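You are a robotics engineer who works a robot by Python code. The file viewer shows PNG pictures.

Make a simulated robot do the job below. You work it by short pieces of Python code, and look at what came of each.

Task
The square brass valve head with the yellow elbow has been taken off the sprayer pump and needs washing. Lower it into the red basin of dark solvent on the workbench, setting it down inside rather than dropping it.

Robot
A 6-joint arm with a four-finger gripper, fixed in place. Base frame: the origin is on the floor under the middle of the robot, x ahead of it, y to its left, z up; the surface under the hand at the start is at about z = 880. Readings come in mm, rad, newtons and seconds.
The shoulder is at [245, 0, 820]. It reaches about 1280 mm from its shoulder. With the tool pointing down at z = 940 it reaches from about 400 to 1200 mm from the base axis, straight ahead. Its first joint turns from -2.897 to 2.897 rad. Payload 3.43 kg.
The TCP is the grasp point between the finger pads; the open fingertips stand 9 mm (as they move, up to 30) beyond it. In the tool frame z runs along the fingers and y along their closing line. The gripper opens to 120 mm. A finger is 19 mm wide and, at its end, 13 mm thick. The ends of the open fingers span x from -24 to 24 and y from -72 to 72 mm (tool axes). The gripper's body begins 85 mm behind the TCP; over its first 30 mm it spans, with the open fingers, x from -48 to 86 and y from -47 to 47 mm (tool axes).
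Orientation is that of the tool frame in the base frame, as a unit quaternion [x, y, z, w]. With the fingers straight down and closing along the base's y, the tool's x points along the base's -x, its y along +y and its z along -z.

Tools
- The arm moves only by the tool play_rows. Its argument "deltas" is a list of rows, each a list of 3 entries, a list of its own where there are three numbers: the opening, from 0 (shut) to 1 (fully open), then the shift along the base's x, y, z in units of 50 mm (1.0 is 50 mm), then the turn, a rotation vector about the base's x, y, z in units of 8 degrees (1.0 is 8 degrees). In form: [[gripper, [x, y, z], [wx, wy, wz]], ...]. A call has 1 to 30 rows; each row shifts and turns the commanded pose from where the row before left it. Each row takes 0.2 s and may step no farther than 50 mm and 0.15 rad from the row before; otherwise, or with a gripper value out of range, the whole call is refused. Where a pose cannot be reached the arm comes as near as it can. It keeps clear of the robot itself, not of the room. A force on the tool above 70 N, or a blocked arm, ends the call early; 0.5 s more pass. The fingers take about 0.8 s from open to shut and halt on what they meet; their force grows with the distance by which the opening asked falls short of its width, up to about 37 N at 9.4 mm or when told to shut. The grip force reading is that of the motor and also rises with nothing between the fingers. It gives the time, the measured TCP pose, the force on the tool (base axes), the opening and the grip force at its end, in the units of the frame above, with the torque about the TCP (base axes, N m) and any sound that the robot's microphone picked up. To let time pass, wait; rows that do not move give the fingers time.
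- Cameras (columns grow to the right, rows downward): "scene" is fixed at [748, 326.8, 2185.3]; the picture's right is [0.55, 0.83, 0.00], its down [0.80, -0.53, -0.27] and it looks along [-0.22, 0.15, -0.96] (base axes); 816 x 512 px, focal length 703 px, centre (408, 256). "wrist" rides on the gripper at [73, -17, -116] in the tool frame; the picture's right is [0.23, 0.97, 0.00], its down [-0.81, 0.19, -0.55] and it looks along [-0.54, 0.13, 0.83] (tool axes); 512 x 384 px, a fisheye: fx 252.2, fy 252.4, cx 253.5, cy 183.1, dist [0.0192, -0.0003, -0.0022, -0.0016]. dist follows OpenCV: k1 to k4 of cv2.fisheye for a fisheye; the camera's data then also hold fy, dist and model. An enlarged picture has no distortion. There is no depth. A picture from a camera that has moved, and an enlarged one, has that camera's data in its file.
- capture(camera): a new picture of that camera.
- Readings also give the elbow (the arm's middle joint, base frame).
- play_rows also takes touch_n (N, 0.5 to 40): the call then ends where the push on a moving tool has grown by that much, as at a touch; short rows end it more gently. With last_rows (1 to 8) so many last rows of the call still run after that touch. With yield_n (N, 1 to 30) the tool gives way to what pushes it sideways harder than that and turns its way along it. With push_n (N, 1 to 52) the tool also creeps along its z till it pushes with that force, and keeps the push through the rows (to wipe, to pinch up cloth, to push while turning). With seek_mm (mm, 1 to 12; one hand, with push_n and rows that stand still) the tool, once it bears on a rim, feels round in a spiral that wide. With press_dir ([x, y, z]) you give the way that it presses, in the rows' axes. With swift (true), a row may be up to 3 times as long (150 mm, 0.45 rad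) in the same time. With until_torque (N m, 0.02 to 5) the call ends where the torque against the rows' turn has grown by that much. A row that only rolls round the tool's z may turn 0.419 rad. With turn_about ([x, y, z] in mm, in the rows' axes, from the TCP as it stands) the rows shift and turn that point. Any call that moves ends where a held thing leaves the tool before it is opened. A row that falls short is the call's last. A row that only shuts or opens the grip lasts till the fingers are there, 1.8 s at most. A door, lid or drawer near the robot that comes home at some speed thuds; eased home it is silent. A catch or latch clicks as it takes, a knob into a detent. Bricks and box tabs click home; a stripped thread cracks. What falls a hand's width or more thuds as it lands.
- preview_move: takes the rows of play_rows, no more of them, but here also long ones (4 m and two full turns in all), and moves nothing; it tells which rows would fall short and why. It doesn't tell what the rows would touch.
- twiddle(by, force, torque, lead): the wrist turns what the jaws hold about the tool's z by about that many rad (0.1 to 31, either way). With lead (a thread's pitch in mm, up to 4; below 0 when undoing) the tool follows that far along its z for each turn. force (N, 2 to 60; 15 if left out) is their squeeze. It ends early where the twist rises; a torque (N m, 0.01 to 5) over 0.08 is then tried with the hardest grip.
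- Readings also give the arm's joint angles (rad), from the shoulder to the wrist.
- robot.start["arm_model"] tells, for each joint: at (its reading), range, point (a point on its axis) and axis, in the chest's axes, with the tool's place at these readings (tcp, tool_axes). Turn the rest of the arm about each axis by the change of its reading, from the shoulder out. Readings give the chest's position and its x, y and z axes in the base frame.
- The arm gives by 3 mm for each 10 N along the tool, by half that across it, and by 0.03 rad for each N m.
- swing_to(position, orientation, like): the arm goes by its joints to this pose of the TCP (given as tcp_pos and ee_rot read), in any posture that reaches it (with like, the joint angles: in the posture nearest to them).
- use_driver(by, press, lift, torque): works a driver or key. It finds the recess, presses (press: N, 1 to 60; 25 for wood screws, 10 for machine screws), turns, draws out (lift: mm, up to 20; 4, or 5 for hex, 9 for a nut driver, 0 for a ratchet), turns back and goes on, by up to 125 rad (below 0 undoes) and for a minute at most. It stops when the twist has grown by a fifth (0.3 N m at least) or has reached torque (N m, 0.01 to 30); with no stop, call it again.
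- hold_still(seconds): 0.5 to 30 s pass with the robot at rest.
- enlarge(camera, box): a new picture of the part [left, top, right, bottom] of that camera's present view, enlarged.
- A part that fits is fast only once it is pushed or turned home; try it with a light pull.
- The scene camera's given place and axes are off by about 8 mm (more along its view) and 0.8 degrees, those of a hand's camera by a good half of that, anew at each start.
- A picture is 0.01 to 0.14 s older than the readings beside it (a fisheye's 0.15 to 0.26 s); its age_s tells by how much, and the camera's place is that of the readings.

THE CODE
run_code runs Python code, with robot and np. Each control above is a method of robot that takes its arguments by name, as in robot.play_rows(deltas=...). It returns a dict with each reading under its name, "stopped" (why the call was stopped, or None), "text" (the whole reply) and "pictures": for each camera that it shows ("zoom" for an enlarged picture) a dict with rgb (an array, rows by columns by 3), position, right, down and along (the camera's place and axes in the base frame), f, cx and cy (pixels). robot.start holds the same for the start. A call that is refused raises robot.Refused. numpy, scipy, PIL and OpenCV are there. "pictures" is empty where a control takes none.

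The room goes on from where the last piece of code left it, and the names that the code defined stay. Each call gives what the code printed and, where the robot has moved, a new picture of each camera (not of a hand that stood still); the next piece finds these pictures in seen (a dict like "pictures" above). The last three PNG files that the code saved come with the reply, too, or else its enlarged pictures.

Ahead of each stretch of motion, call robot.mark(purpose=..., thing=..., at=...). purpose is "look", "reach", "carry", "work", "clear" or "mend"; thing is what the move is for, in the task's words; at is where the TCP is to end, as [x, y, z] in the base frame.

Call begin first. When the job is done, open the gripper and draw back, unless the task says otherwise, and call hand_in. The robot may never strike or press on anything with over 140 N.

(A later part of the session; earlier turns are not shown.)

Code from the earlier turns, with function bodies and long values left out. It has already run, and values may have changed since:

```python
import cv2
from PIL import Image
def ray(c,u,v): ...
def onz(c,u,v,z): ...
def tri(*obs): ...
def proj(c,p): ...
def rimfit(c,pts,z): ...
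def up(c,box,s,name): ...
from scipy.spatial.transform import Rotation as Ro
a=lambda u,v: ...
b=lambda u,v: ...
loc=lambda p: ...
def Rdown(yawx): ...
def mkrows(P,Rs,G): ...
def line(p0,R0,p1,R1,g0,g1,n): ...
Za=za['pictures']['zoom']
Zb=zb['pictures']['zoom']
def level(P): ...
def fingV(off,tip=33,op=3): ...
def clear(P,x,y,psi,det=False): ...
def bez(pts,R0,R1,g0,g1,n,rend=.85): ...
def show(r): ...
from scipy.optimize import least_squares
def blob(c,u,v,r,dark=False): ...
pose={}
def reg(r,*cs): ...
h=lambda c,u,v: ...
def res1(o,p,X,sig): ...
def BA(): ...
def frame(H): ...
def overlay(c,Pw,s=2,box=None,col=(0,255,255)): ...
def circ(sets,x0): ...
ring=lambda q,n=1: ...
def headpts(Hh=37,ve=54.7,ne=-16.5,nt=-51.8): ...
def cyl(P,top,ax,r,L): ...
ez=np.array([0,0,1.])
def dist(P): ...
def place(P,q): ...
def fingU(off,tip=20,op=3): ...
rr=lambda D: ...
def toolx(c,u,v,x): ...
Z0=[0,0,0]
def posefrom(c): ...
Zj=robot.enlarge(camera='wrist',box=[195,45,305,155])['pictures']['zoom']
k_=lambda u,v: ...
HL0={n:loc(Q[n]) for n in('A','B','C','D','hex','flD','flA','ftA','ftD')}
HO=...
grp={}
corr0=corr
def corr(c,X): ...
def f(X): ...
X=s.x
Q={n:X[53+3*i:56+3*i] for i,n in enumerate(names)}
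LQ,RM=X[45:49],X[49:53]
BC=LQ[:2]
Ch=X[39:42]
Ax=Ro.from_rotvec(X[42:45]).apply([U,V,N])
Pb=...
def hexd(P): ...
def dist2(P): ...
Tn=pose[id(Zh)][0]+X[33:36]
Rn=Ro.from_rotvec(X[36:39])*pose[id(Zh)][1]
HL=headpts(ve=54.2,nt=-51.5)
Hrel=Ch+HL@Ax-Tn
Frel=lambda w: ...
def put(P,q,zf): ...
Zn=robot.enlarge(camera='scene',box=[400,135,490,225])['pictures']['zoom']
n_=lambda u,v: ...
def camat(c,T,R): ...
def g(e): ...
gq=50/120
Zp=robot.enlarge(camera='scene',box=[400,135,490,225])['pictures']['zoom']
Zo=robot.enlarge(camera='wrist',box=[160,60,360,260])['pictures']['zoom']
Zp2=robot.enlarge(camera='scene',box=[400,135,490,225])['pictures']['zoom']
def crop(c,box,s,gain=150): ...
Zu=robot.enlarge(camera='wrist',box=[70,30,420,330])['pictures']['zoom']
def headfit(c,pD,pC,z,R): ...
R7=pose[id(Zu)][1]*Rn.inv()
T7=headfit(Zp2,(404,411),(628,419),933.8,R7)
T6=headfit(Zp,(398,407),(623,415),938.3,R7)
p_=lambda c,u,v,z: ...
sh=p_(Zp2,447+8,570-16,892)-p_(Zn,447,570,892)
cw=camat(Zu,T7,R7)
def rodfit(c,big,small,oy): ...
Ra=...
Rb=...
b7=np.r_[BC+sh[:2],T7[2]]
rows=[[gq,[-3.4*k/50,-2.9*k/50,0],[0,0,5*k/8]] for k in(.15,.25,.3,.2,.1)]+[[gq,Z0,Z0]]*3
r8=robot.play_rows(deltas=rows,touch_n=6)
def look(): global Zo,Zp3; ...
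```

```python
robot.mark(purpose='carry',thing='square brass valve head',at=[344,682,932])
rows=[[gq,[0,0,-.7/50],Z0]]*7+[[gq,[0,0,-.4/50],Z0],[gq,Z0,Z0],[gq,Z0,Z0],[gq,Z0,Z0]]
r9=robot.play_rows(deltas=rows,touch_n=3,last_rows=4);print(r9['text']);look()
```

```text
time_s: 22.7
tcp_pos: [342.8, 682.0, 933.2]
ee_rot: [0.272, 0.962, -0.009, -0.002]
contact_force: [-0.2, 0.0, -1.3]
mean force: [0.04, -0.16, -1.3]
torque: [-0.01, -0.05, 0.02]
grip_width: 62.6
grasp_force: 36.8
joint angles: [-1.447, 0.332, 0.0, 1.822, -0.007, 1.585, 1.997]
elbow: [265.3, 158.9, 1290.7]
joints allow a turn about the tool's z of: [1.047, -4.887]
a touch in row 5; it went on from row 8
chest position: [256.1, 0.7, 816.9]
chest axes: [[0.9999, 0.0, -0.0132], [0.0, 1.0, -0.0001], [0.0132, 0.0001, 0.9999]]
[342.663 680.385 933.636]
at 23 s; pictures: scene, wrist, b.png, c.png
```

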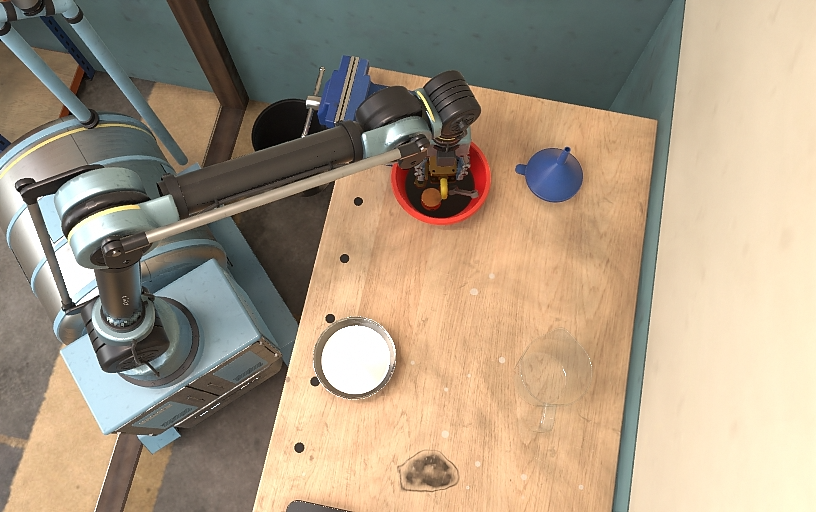

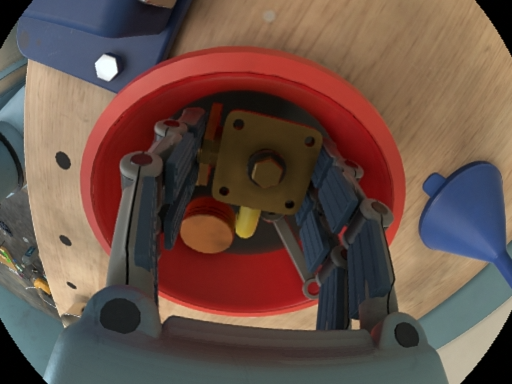

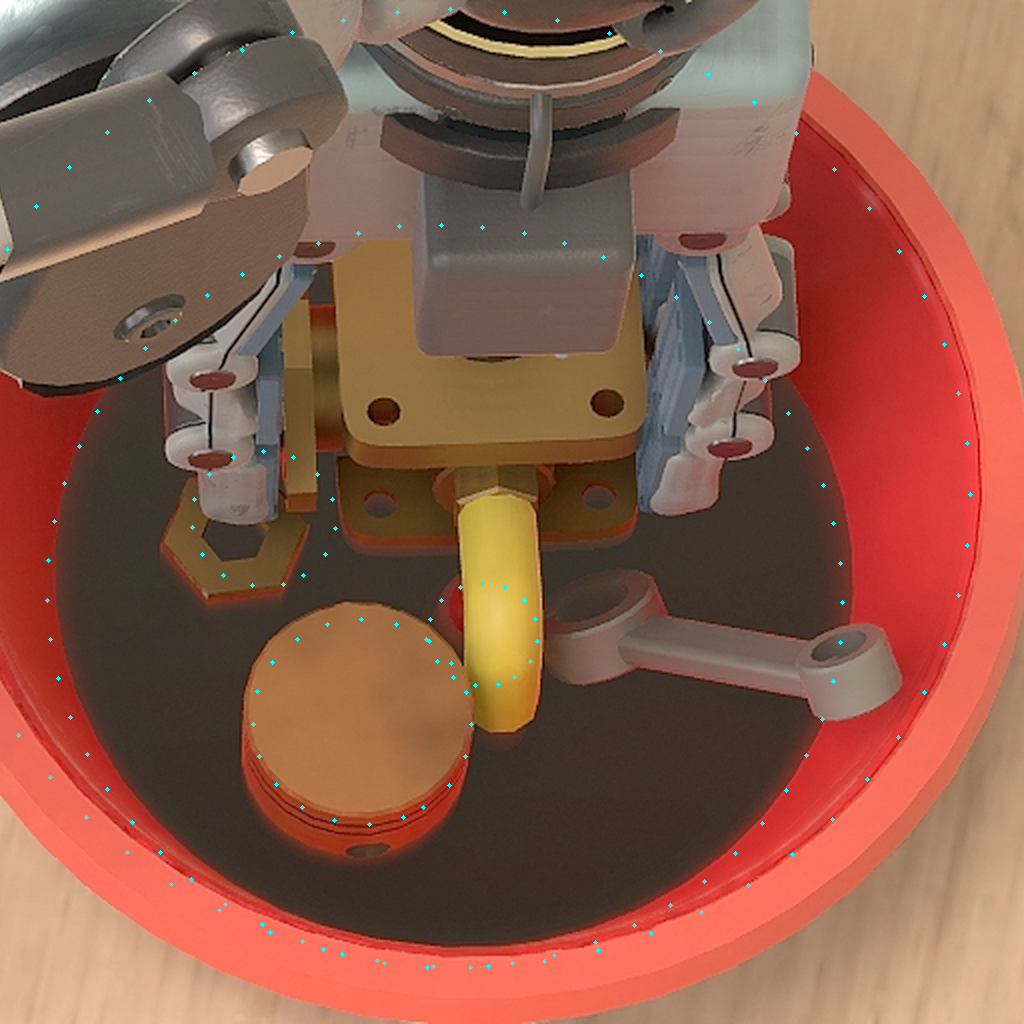

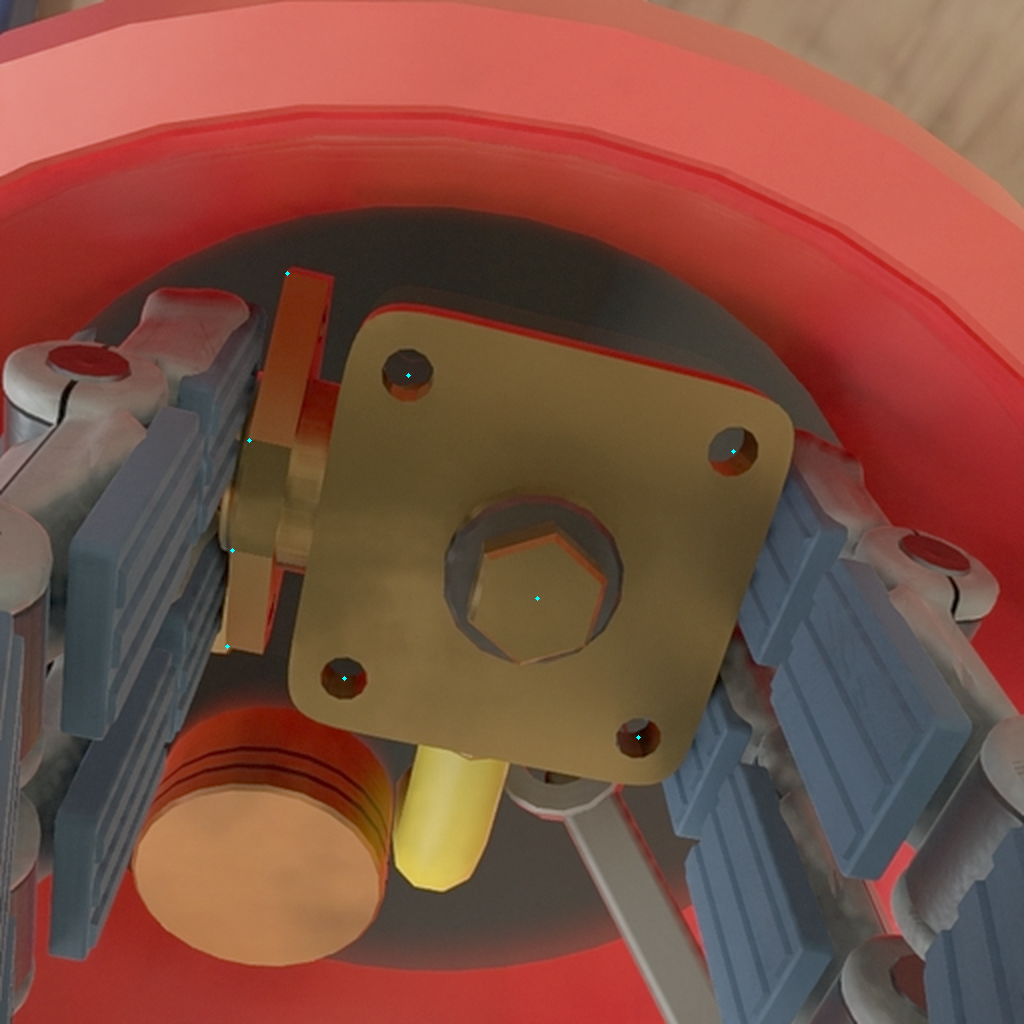

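```python
robot.mark(purpose='clear',thing='square brass valve head',at=[370,620,1110])
r10=robot.play_rows(deltas=[[gq,[0,0,-.6/50],Z0],[69/120,Z0,Z0]]);print(r10['text']);look()
```

```text
time_s: 23.6
tcp_pos: [343.3, 682.0, 931.5]
ee_rot: [0.272, 0.962, -0.009, -0.003]
contact_force: [-0.2, 0.4, 0.3]
torque: [0.04, 0.03, -0.01]
grip_width: 69.5
grasp_force: 0.5
joint angles: [-1.447, 0.333, 0.0, 1.824, -0.005, 1.585, 1.997]
elbow: [265.3, 159.8, 1291.5]
joints allow a turn about the tool's z of: [1.047, -4.887]
chest position: [256.1, 0.7, 816.9]
chest axes: [[0.9999, 0.0, -0.0132], [0.0, 1.0, -0.0001], [0.0132, 0.0001, 0.9999]]
[342.427 681.789 932.97 ]
at 24 s; pictures: scene, wrist, b.png, c.png
```

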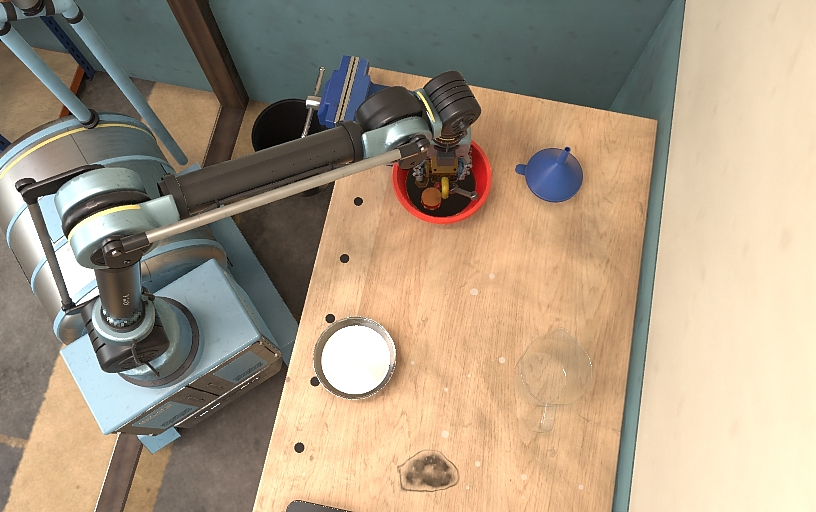

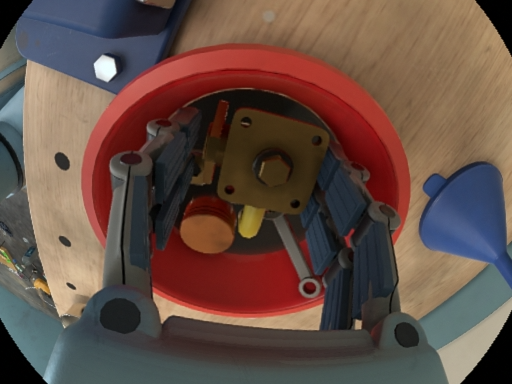

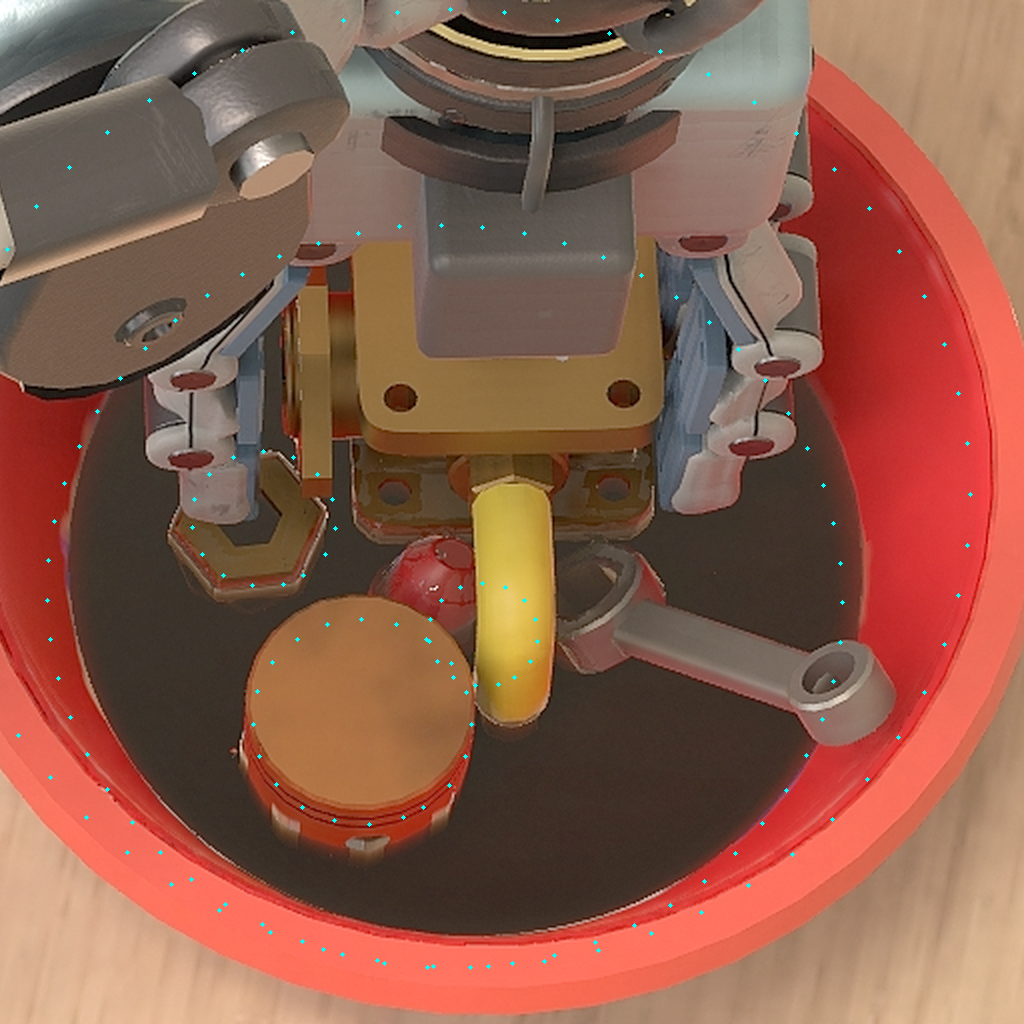

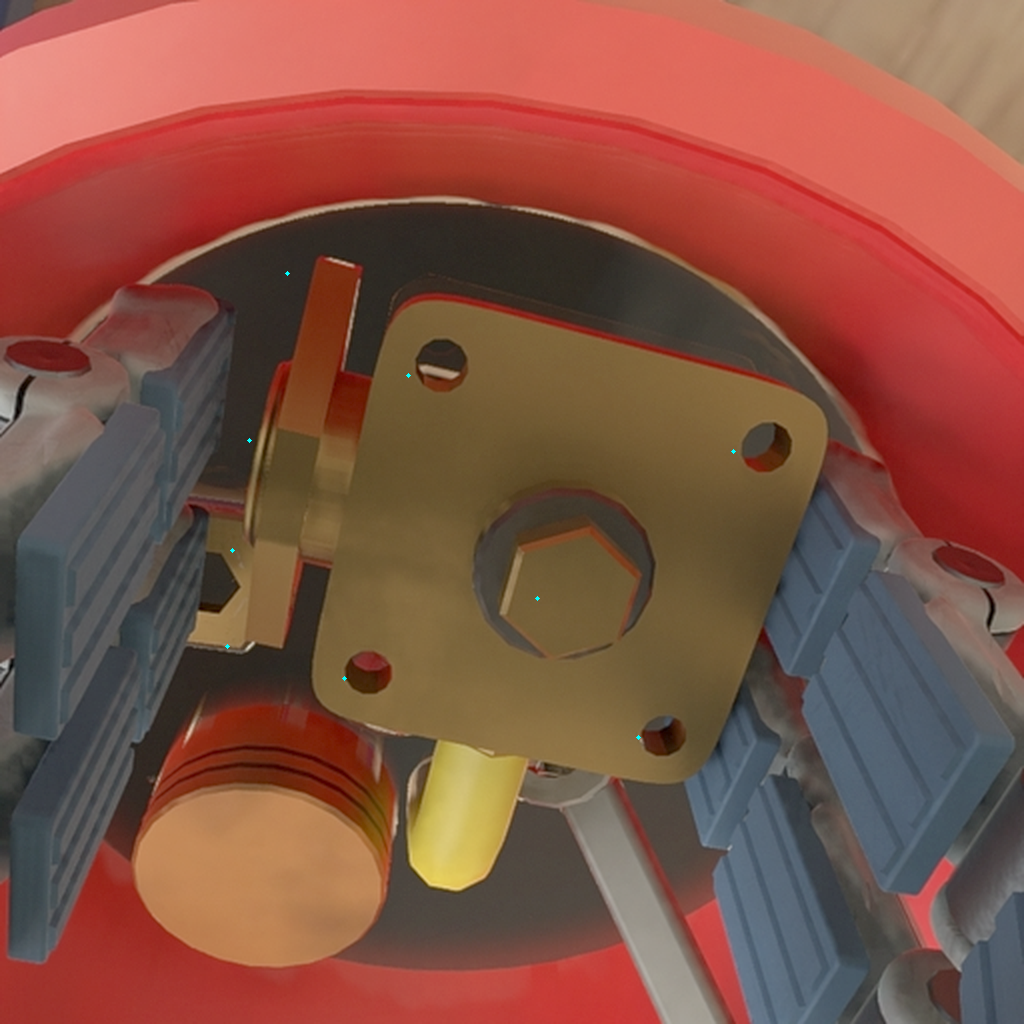

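```python
g0=69/120
steps=[(g0,[-.9,-1.6,1]),(g0,[0,-.5,4]),(g0,[0,0,8]),(g0,[0,0,13]),(g0,[0,0,19]),(g0,[2,-3,24]),(g0,[3,-7,27]),(.7,[5,-11,27]),(.85,[6,-13,23]),(1,[5,-12,17]),(1,[4,-9,10]),(1,[2,-4,4])]
r11=robot.play_rows(deltas=[[g_,(np.array(d)/50).tolist(),Z0] for g_,d in steps]);print(r11['text'])
Zv=robot.enlarge(camera='wrist',box=[165,20,345,200])['pictures']['zoom'];pose[id(Zv)]=posefrom(Zv)
Zw=robot.enlarge(camera='scene',box=[400,135,490,225])['pictures']['zoom'];pose.pop(id(Zw),None)
Image.fromarray(overlay(Zw,Pb,2,(152,0,664,512))).save('b.png');Image.fromarray(overlay(Zv,[])).save('c.png')
```

```text
time_s: 26.8
tcp_pos: [369.9, 618.9, 1108.9]
ee_rot: [0.272, 0.962, -0.009, -0.006]
contact_force: [0.7, 0.2, -0.1]
torque: [-0.04, 0.0, -0.02]
grip_width: 119.5
grasp_force: 0.0
joint angles: [-1.396, 0.187, 0.0, 1.464, -0.002, 1.583, 1.946]
elbow: [261.8, 90.1, 1310.7]
joints allow a turn about the tool's z of: [1.047, -4.887]
chest position: [256.1, 0.7, 816.9]
chest axes: [[0.9999, 0.0, -0.0132], [0.0, 1.0, -0.0001], [0.0132, 0.0001, 0.9999]]
at 27 s; pictures: scene, wrist, b.png, c.png
```

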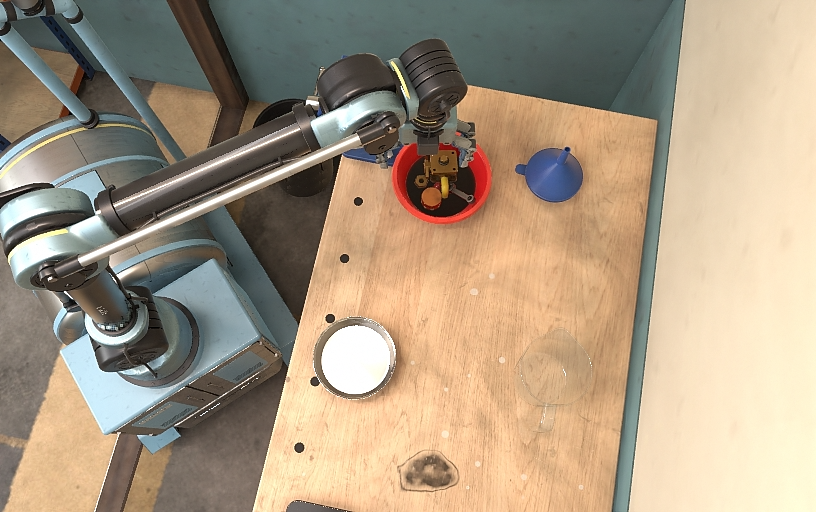

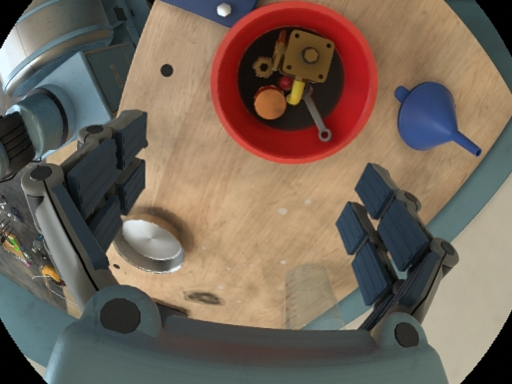

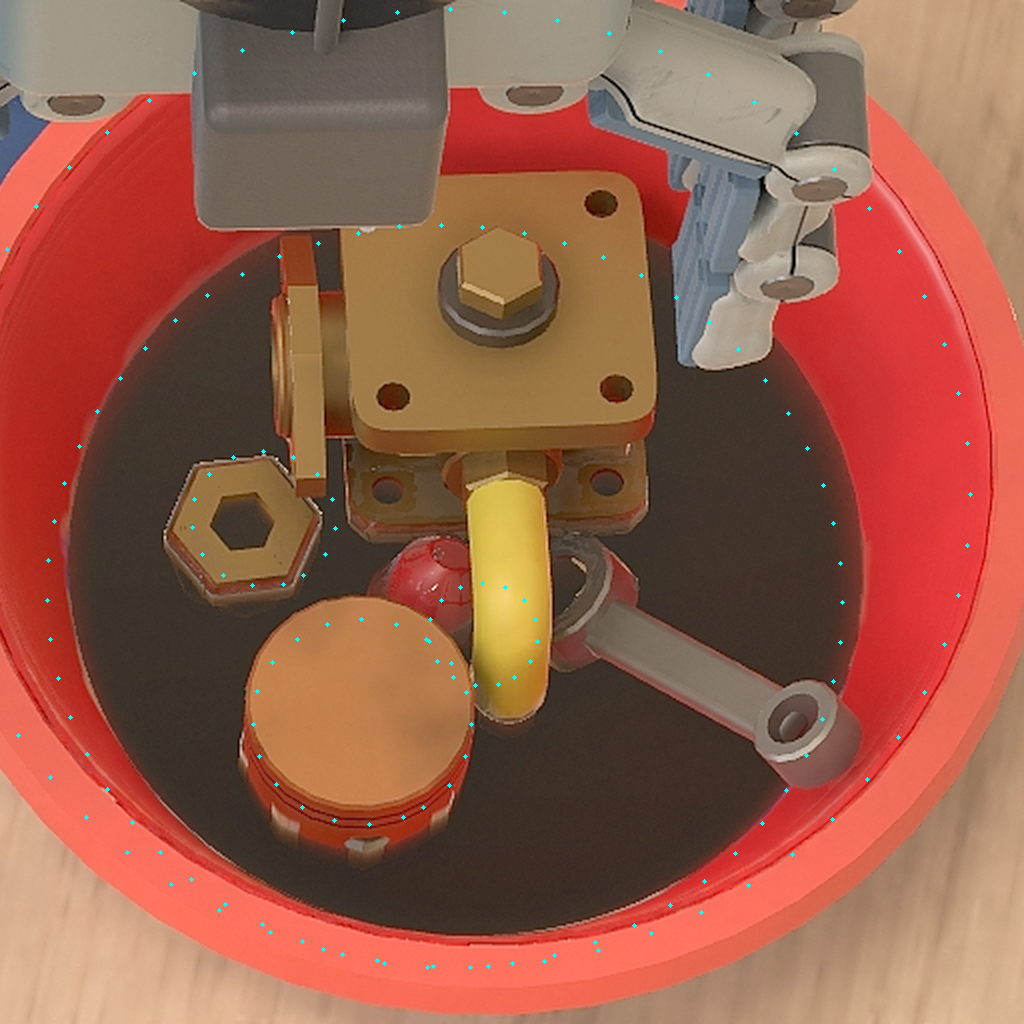

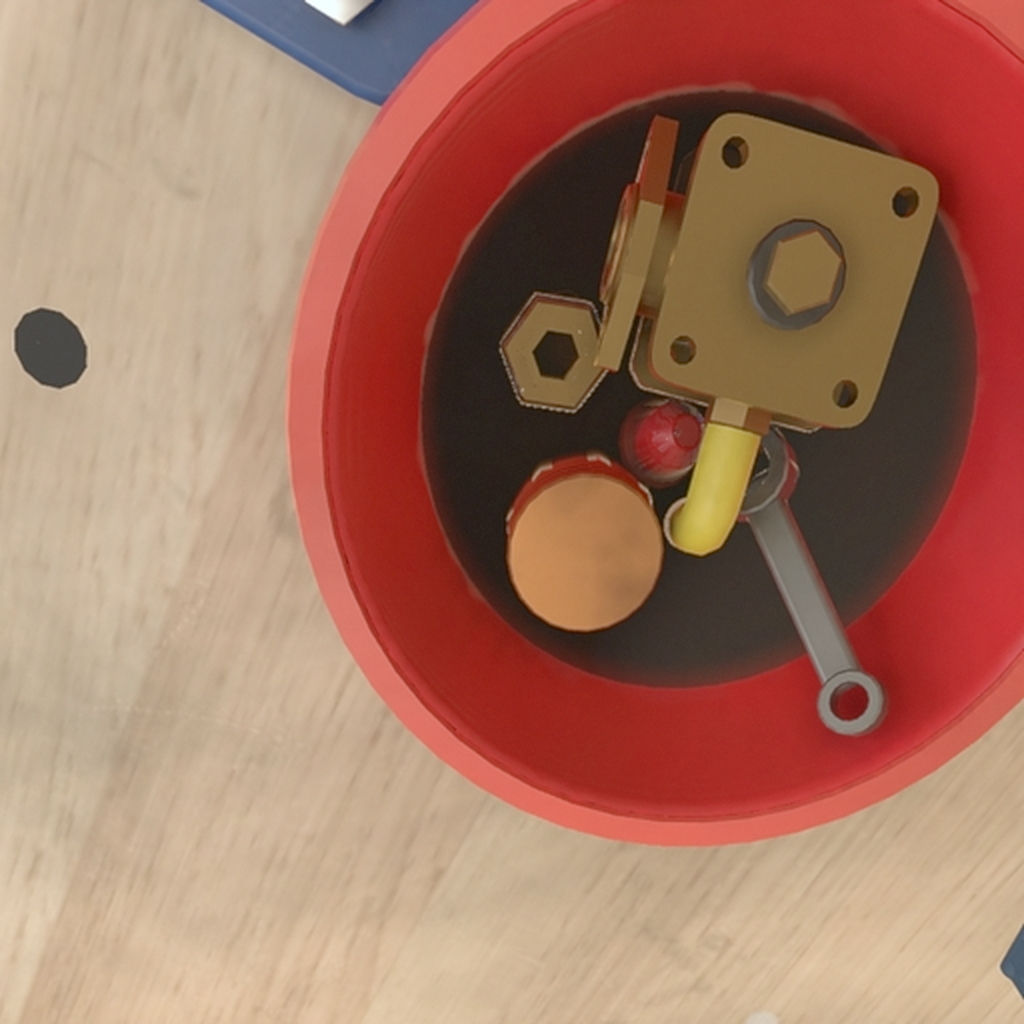

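```python
r12=robot.hold_still(seconds=1.5);print(r12['text'])
Zx=robot.enlarge(camera='scene',box=[400,135,490,225])['pictures']['zoom'];pose.pop(id(Zx),None)
Zy=robot.enlarge(camera='wrist',box=[262,65,342,145])['pictures']['zoom'];pose[id(Zy)]=posefrom(Zy)
bx2=(322,255,612,405)
Image.fromarray(np.vstack([crop(Zw,bx2,5),crop(Zx,bx2,5)])).save('a.png');Image.fromarray(crop(Zy,(0,0,512,512),2,150)).save('b.png')
```

```text
time_s: 28.3
tcp_pos: [369.9, 619.0, 1108.7]
ee_rot: [0.272, 0.962, -0.009, -0.005]
contact_force: [-0.8, 0.0, -0.2]
mean force: [-0.06, 0.03, -0.31]
torque: [-0.02, -0.04, -0.01]
grip_width: 119.5
grasp_force: 0.1
joint angles: [-1.396, 0.188, 0.0, 1.464, -0.003, 1.585, 1.946]
elbow: [261.0, 92.1, 1307.9]
chest position: [256.1, 0.7, 816.9]
chest axes: [[0.9999, 0.0, -0.0132], [0.0, 1.0, -0.0001], [0.0132, 0.0001, 0.9999]]
at 28 s; pictures: scene, wrist, a.png, b.png
```

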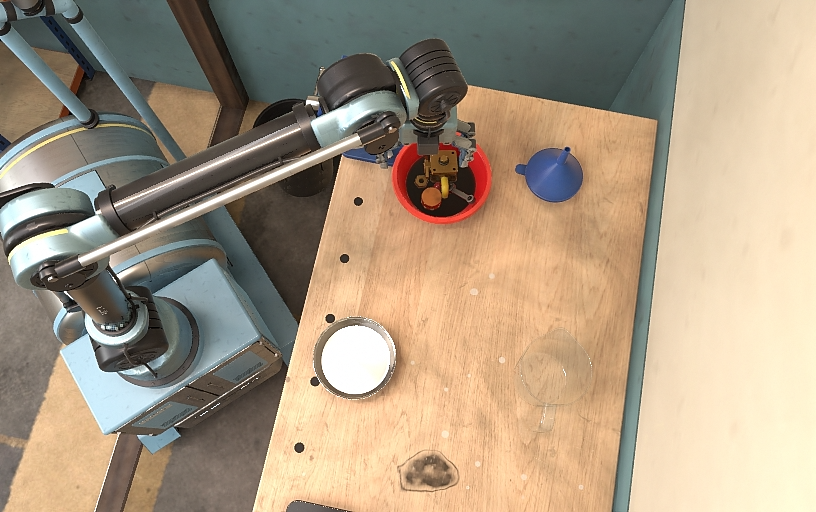

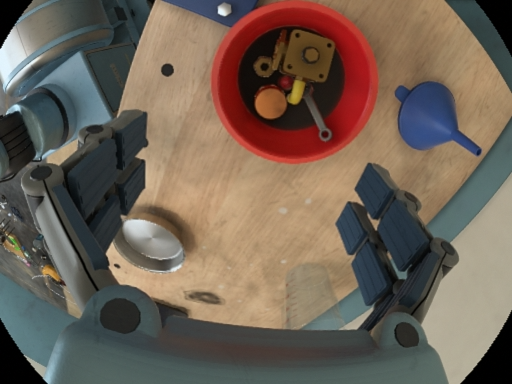

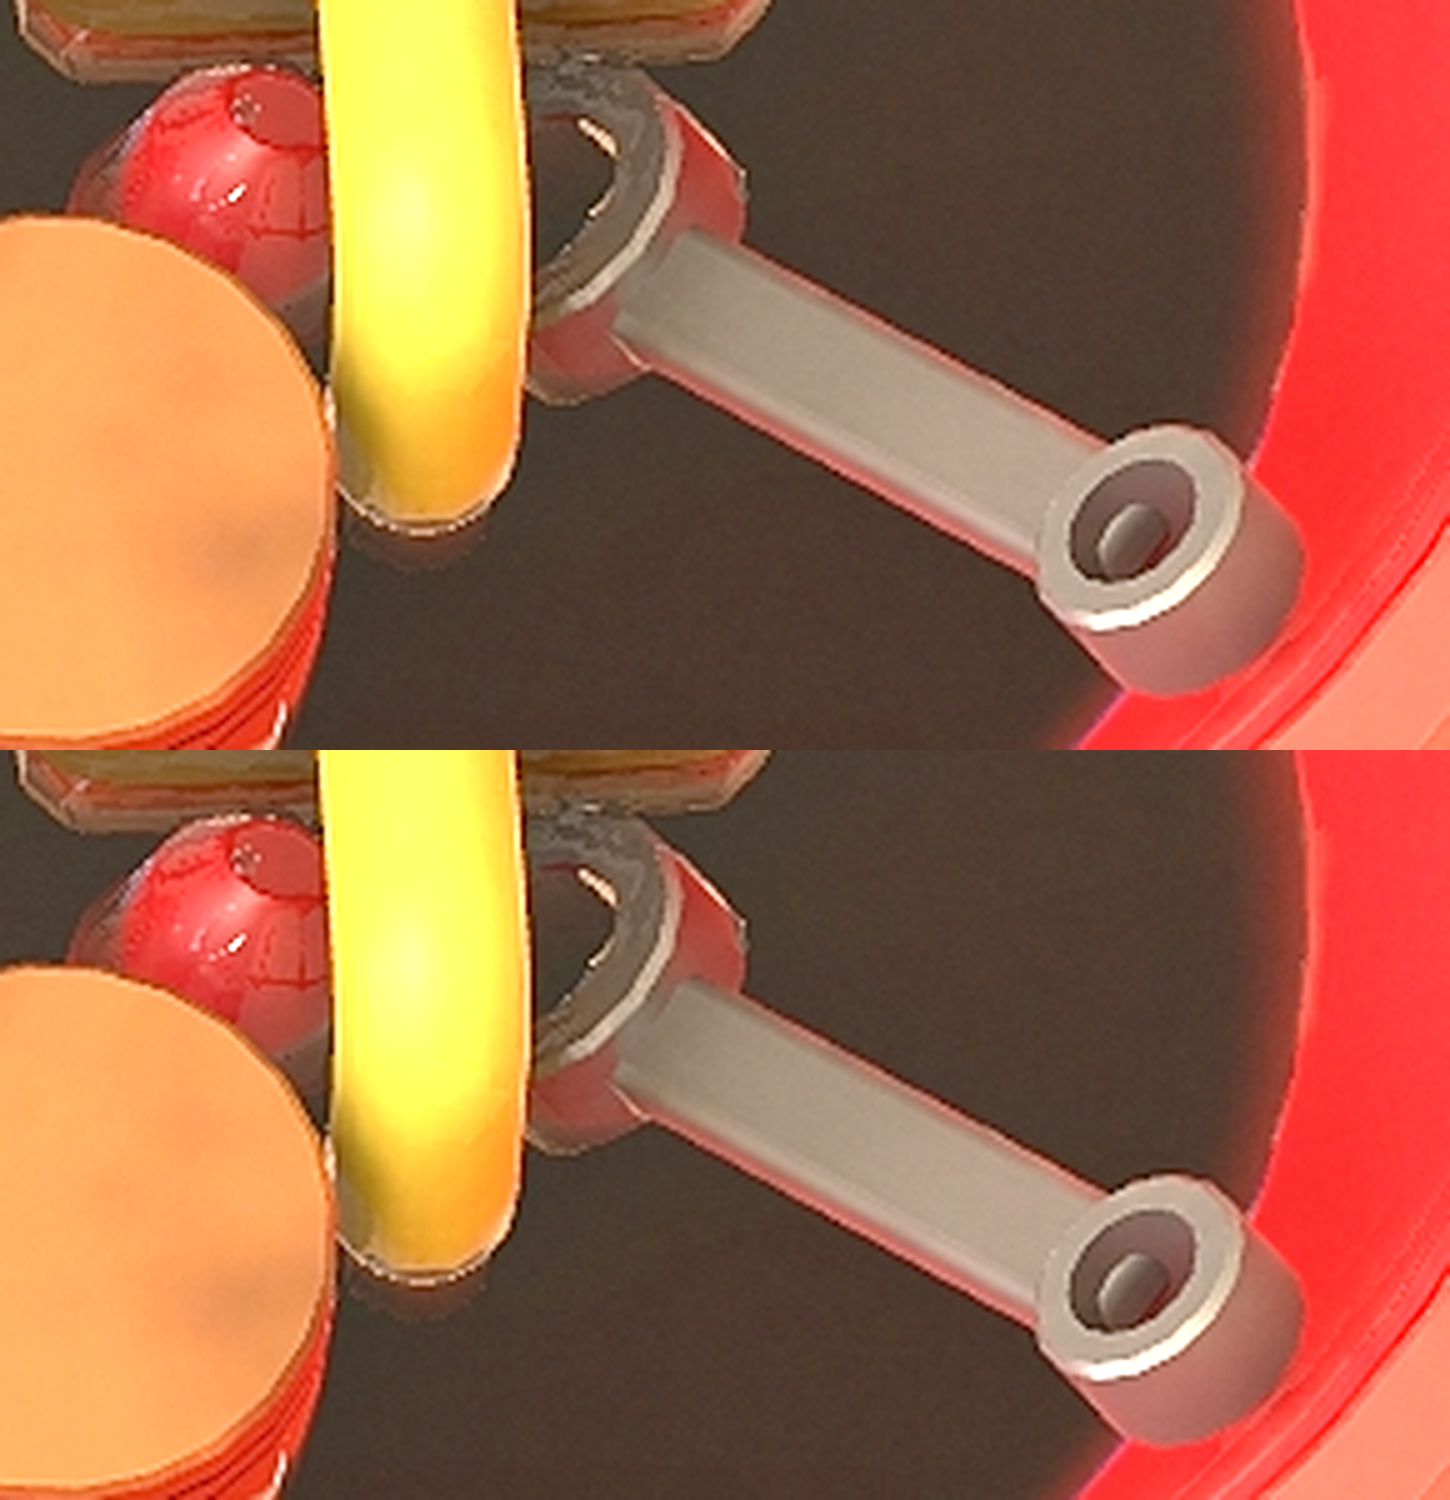

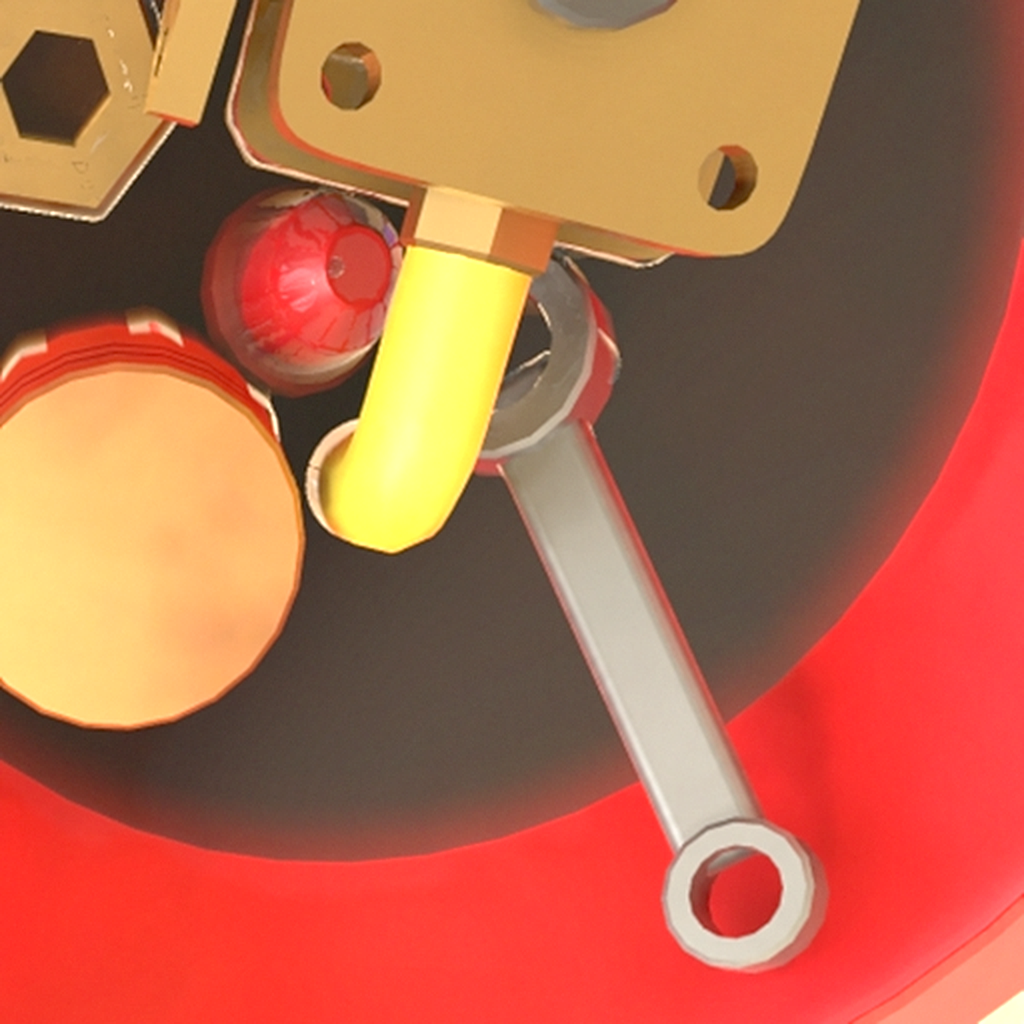

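```python
Zr1=robot.enlarge(camera='wrist',box=[271,68,301,98])['pictures']['zoom'];pose[id(Zr1)]=posefrom(Zr1);grp.pop(id(Zr1),None)
Zr2=robot.enlarge(camera='scene',box=[429,177,449,197])['pictures']['zoom'];pose.pop(id(Zr2),None);grp.pop(id(Zr2),None)
Image.fromarray(crop(Zr1,(0,0,512,512),2,130)).save('a.png');Image.fromarray(crop(Zr2,(152,0,664,512),2,150)).save('b.png')
Image.fromarray(np.hstack([crop(Zj,(243,195,363,315),5,90),crop(Za,(372,214,472,314),6,90),crop(Zb,(193,213,293,313),6,90)])).save('c.png')
```

```text
at 28 s; pictures: a.png, b.png, c.png
```

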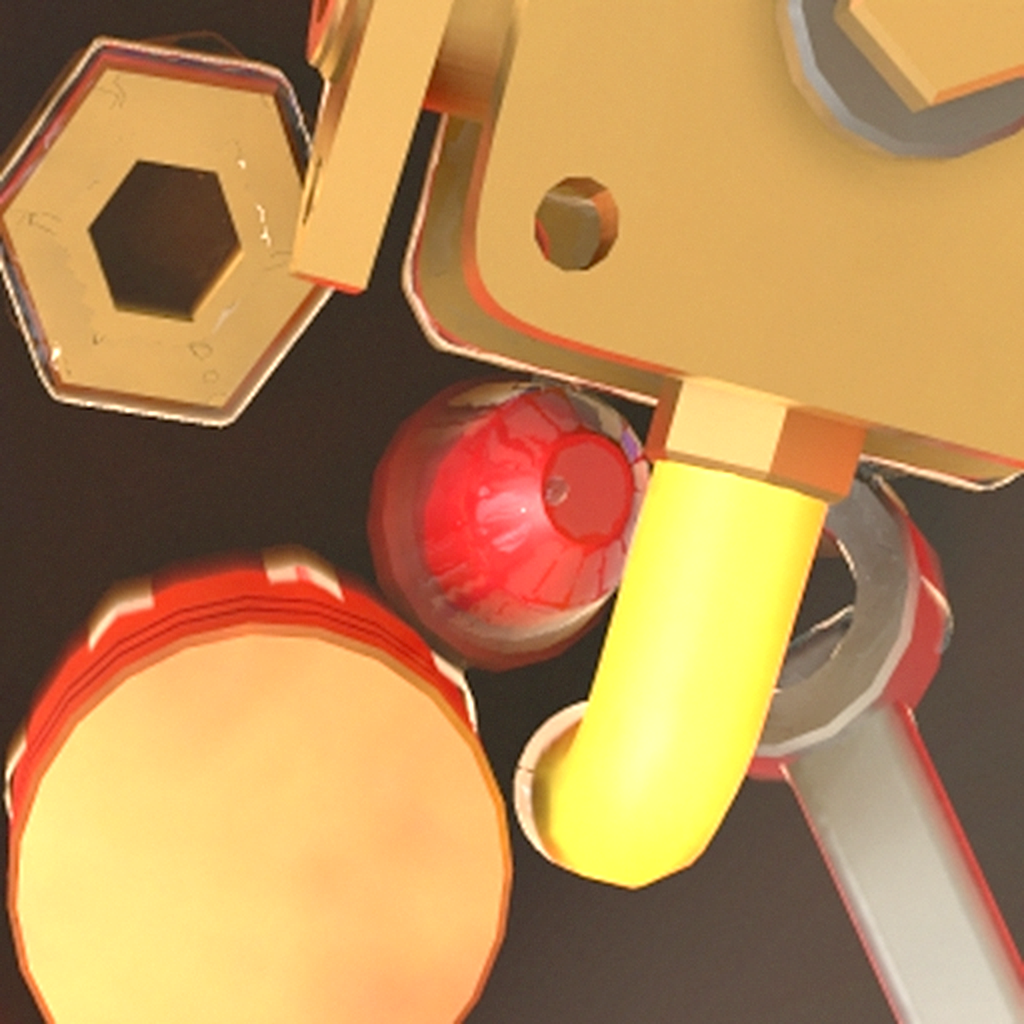

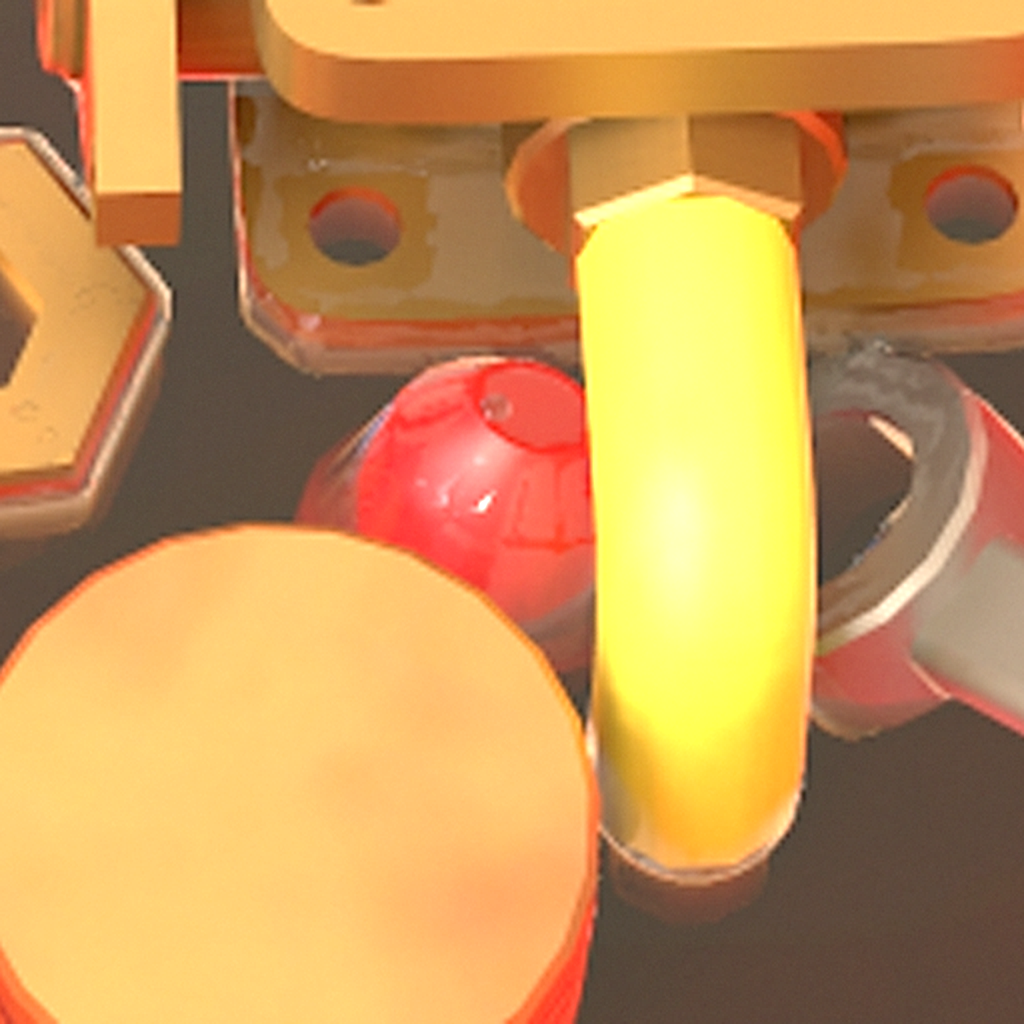

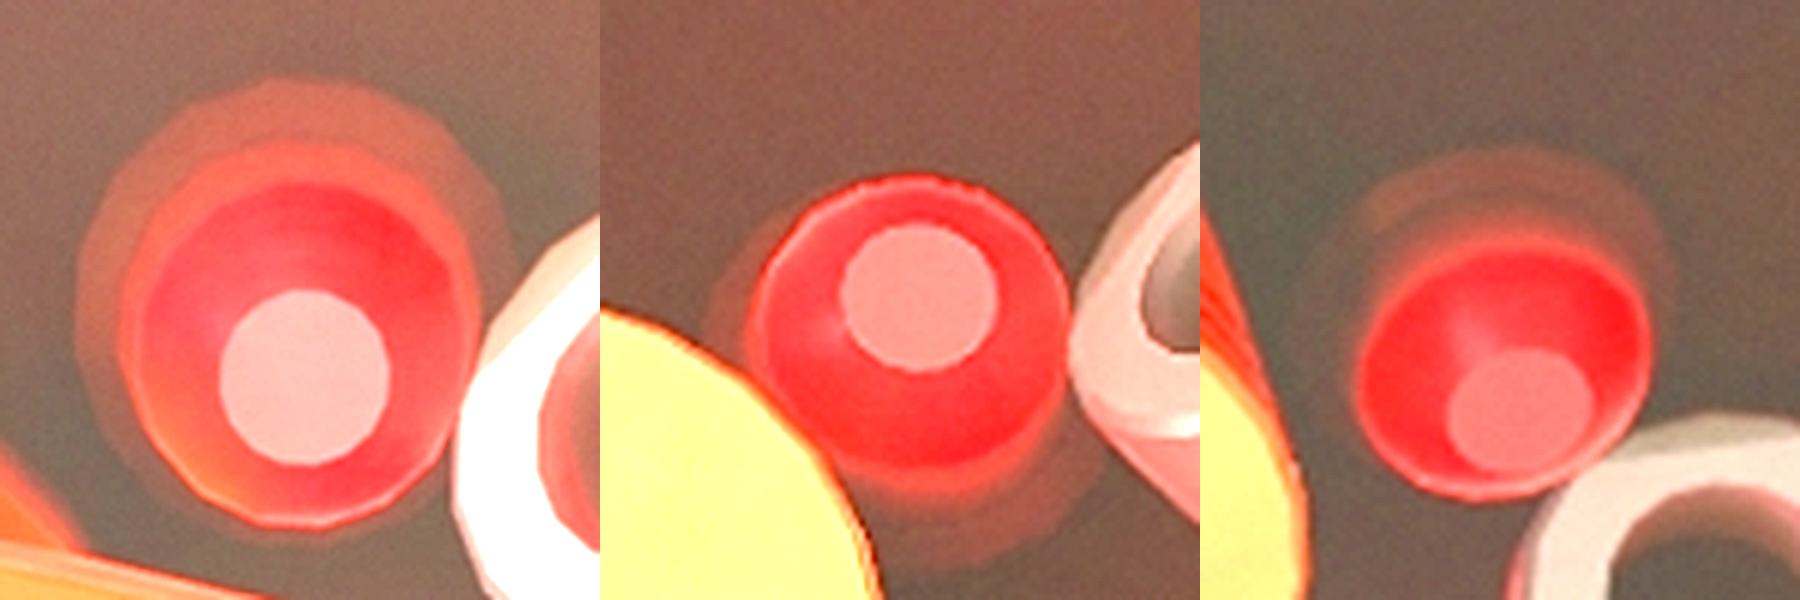

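```python
def circres(c,ps,C,n,rad):
    r=[]
    for u,v in ps:
        O,d=ray(c,u,v);P=O+d*((C-O)@n)/(d@n);r.append(np.linalg.norm(P-C)-rad)
    return r
cj=corr(Zj,X);ca=corr(Za,X);cb=corr(Zb,X)
mj=lambda ps:[(243+(u-2)/5,195+(v-2)/5) for u,v in ps];ma=lambda ps:[(372+(u-602.5)/6,214+(v-2.5)/6) for u,v in ps];mb=lambda ps:[(193+(u-1202.5)/6,213+(v-2.5)/6) for u,v in ps]
sets=[(cj,mj([(305,377)])[0],mj([(76,310),(130,160),(280,78),(440,125),(505,225),(100,415)])),(ca,ma([(921,297)])[0],ma([(705,340),(930,569),(1050,520),(1100,445)])),(cb,mb([(1520,411)])[0],mb([(1520,146),(1400,170),(1640,195),(1673,270)]))]
s=least_squares(lambda e:np.concatenate([circres(c,ps,onz(c,*t0,Q['red'][2])-e[0]*ez,ez,e[1]) for c,t0,ps in sets]),[12,10]);hh,rk=s.x;print(s.x,s.fun.round(1))
c1,c2_=corr(Zr1,X),corr(Zr2,X);m1=lambda ps:[((u-.5)/2,(v-.5)/2) for u,v in ps];m2=lambda ps:[(152+(u-.5)/2,(v-.5)/2) for u,v in ps]
top=tri((c1,*m1([(588,487)])[0]),(c2_,*m2([(543,406)])[0]));print('top',top,'piston',tri((c1,*m1([(262,880)])[0]),(c2_,*m2([(278,815)])[0])))
def g(e,w):
    n=np.array([e[0],e[1],1]);n/=np.linalg.norm(n);A=onz(c1,*(np.array(m1([(588,487)])[0])+e[2:4]),top[0][2]);B=onz(c2_,*(np.array(m2([(543,406)])[0])+e[4:6]),top[0][2])
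    return np.r_[3*np.array(circres(c1,m1([(583,434),(545,480),(595,541),(632,492),(620,452),(555,518),(556,446),(622,528)]),A,n,e[6])+circres(c2_,m2([(480,388),(520,361),(565,372),(500,430),(560,452),(530,446)]),B,n,e[6])),
      w*np.array(circres(c1,m1([(368,510),(380,465),(405,420),(455,385),(385,590),(430,642),(497,670),(550,658)]),A-hh*n,n,rk)+circres(c2_,m2([(300,515),(315,468),(570,676)]),B-hh*n,n,rk))]
for w in(0,1):
    s=least_squares(g,[-.1,.4,0,0,0,0,3.7],args=(w,));print('cap tilt',np.degrees(np.arctan(np.hypot(*s.x[:2]))),s.x,s.fun.round(1))
cy_=corr0(Zy,X);cx_=corr0(Zx,X)
rs=tri((cy_,*m1([(737,892)])[0]),(cx_,322+1131/5,255+(1270-752)/5));sh0=tri((cy_,*m1([(545,447)])[0]),(cx_,322+655/5,255+(1025-752)/5));sh1=tri((cy_,*m1([(712,826)])[0]),(cx_,322+1075/5,255+(1245-752)/5));print(rs,sh0,sh1)
d1=sh1[0]-sh0[0];d0=Q['rods']-Q['rod'];print('rod axis turn',np.degrees(np.arccos(d1@d0/np.linalg.norm(d1)/np.linalg.norm(d0))))
print('basin',p_(Zx,467,542,892)-p_(Zn,447,570,892))
```

```text
[10.801 10.839] [ 0.1  0.3  0.3  0.3 -0.   0.  -0.1 -0.1 -0.2 -0.4 -0.1  0.   0.1 -0.1]
top (array([368.4, 664.7, 901.5]), [0.1, 0.1]) piston (array([385.6, 633.2, 914.7]), [0.3, 0.3])
cap tilt 29.693157433185423 [-0.225  0.524  0.461  0.272 -1.397  0.107  3.881] [-0.2 -0.2 -0.1 -0.3 -0.4 -0.5  0.5  0.5 -0.   0.   0.3  0.2  0.2 -0.
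  0.   0.   0.  -0.   0.   0.   0.   0.   0.   0.   0. ]
cap tilt 34.03633091996335 [-0.216  0.64  -0.469  0.88  -1.393  0.502  4.036] [-0.4 -0.5 -0.8  0.3  0.3 -1.   0.   0.4 -0.2  0.   1.1  0.8 -0.3  0.1
  2.1  1.4  0.7 -0.3  2.1  1.3  0.7  0.3  1.1 -0.2  1.6]
(array([434.3, 686.2, 936.8]), [0.3, 0.3]) (array([392.5, 679.4, 902.1]), [0.6, 0.6]) (array([429. , 685.9, 930.3]), [0.3, 0.3])
rod axis turn 8.310937506940325
basin [-2.396  5.812  0.   ]
at 28 s; pictures: none, as the robot has not moved
```

```python
for c in (Zv,Zw,Zx,Zy):grp.pop(id(c),None)
cv_,cw_=corr0(Zv,X),corr0(Zw,X)
def g(e):
    A=Ro.from_rotvec(e[3:6]).apply(Ax);r=[e[6:9]/1.2];cvv=dict(cv_);cvv['position']=cv_['position']+e[6:9]
    for n,o in [('A',h(cvv,735,152)),('B',h(cvv,905,201)),('C',h(cvv,846,394)),('D',h(cvv,683,350)),('hex',h(cvv,806,271))]+[(n,(cw_,*m2([p])[0])) for n,p in[('B',(600,203)),('C',(616,388)),('D',(393,397)),('hex',(500,262)),('Db',(387,490)),('Cb',(606,482))]]:
        O,d=ray(*o);q=e[:3]+HL0[n]@A-O;r.append((q-d*(q@d))/.3)
    for o in(h(cvv,586,553),(cw_,*m2([(360,702)])[0])):
        O,d=ray(*o);q=np.r_[e[9:11],Q['piston'][2]]-O;r.append((q-d*(q@d))/.3)
    return np.concatenate(r)
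s=least_squares(g,[342,692,922,0,0,.1,0,0,0,385,633]);e=s.x;print(e,s.cost)
Cf=e[:3];Af=Ro.from_rotvec(e[3:6]).apply(Ax);Pp=np.r_[e[9:11],Q['piston'][2]];Hf=Cf+HL@Af;print(Af,'lowest',Hf[:,2].min())
ev2=np.r_[Af[1,:2],0];ev2/=np.linalg.norm(ev2);eu2=np.array([-ev2[1],ev2[0],0]);print('piston u,v',(Pp-Cf)@eu2,(Pp-Cf)@ev2,'cap',(top[0]-Cf)@eu2,(top[0]-Cf)@ev2)
yaw2=np.degrees(np.arctan2(-eu2[1],-eu2[0]));R2=Rdown(yaw2);T2=Pp+(59.8-21.5)*ev2-15*eu2;T2[2]=914.5;print(yaw2,T2)
F2=np.array([[x,s_*(59.8+t_),9-hh_] for s_ in(-1,1) for hh_,t_ in((0,0),(0,6),(2,13),(6,13),(10,13),(15,13),(20,13),(24,16),(28,19),(33,19),(66,21),(10,0),(20,0)) for x in np.linspace(-24,24,17)])
Fw=T2+R2.apply(F2);from scipy.spatial.distance import cdist
b2=BC+[-2.4,5.8];print('to head',cdist(Fw,Hf).min(),'radii',np.unique(np.linalg.norm(Fw[:,:2]-b2,axis=1).round(-1)),'piston outer',np.linalg.norm(Pp[:2]-b2)+18.5)
Image.fromarray(overlay(Zv,Fw[F2[:,2]>0])).save('a.png')
Tc=(np.array(r12['tcp_pos'])+pose[id(Zy)][0])/2;Rc=Ro.from_quat(r12['ee_rot']);print(Tc)
rows=bez([Tc,T2+[0,0,150],T2+[0,0,100],T2+[0,0,36]],Rc,R2,1,1,18,rend=.9);print(max(np.linalg.norm(r[2]) for r in rows)*np.radians(8));print(robot.preview_move(deltas=rows)['text'])
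```

```text
[339.735 691.468 922.49   -0.005   0.038   0.087  -1.024   0.143  -0.68
 385.346 632.957] 6.224686262255372
[[ 0.515  0.857 -0.002]
 [ 0.846 -0.508  0.161]
 [-0.137  0.085  0.987]] lowest 879.6961020343309
piston u,v -26.689654075172086 69.22161133993713 cap -8.19644943976392 38.35451761636222
-120.97703609703022 [410.463 600.384 914.5  ]
to head 6.800592642488095 radii [ 10.  20.  30.  40.  50.  60. 130. 140. 150. 160.] piston outer 57.40912502392779
[ 369.389  618.812 1109.361]
0.1458785573516613
every row is in reach
at 28 s; pictures: scene, wrist, a.png
```

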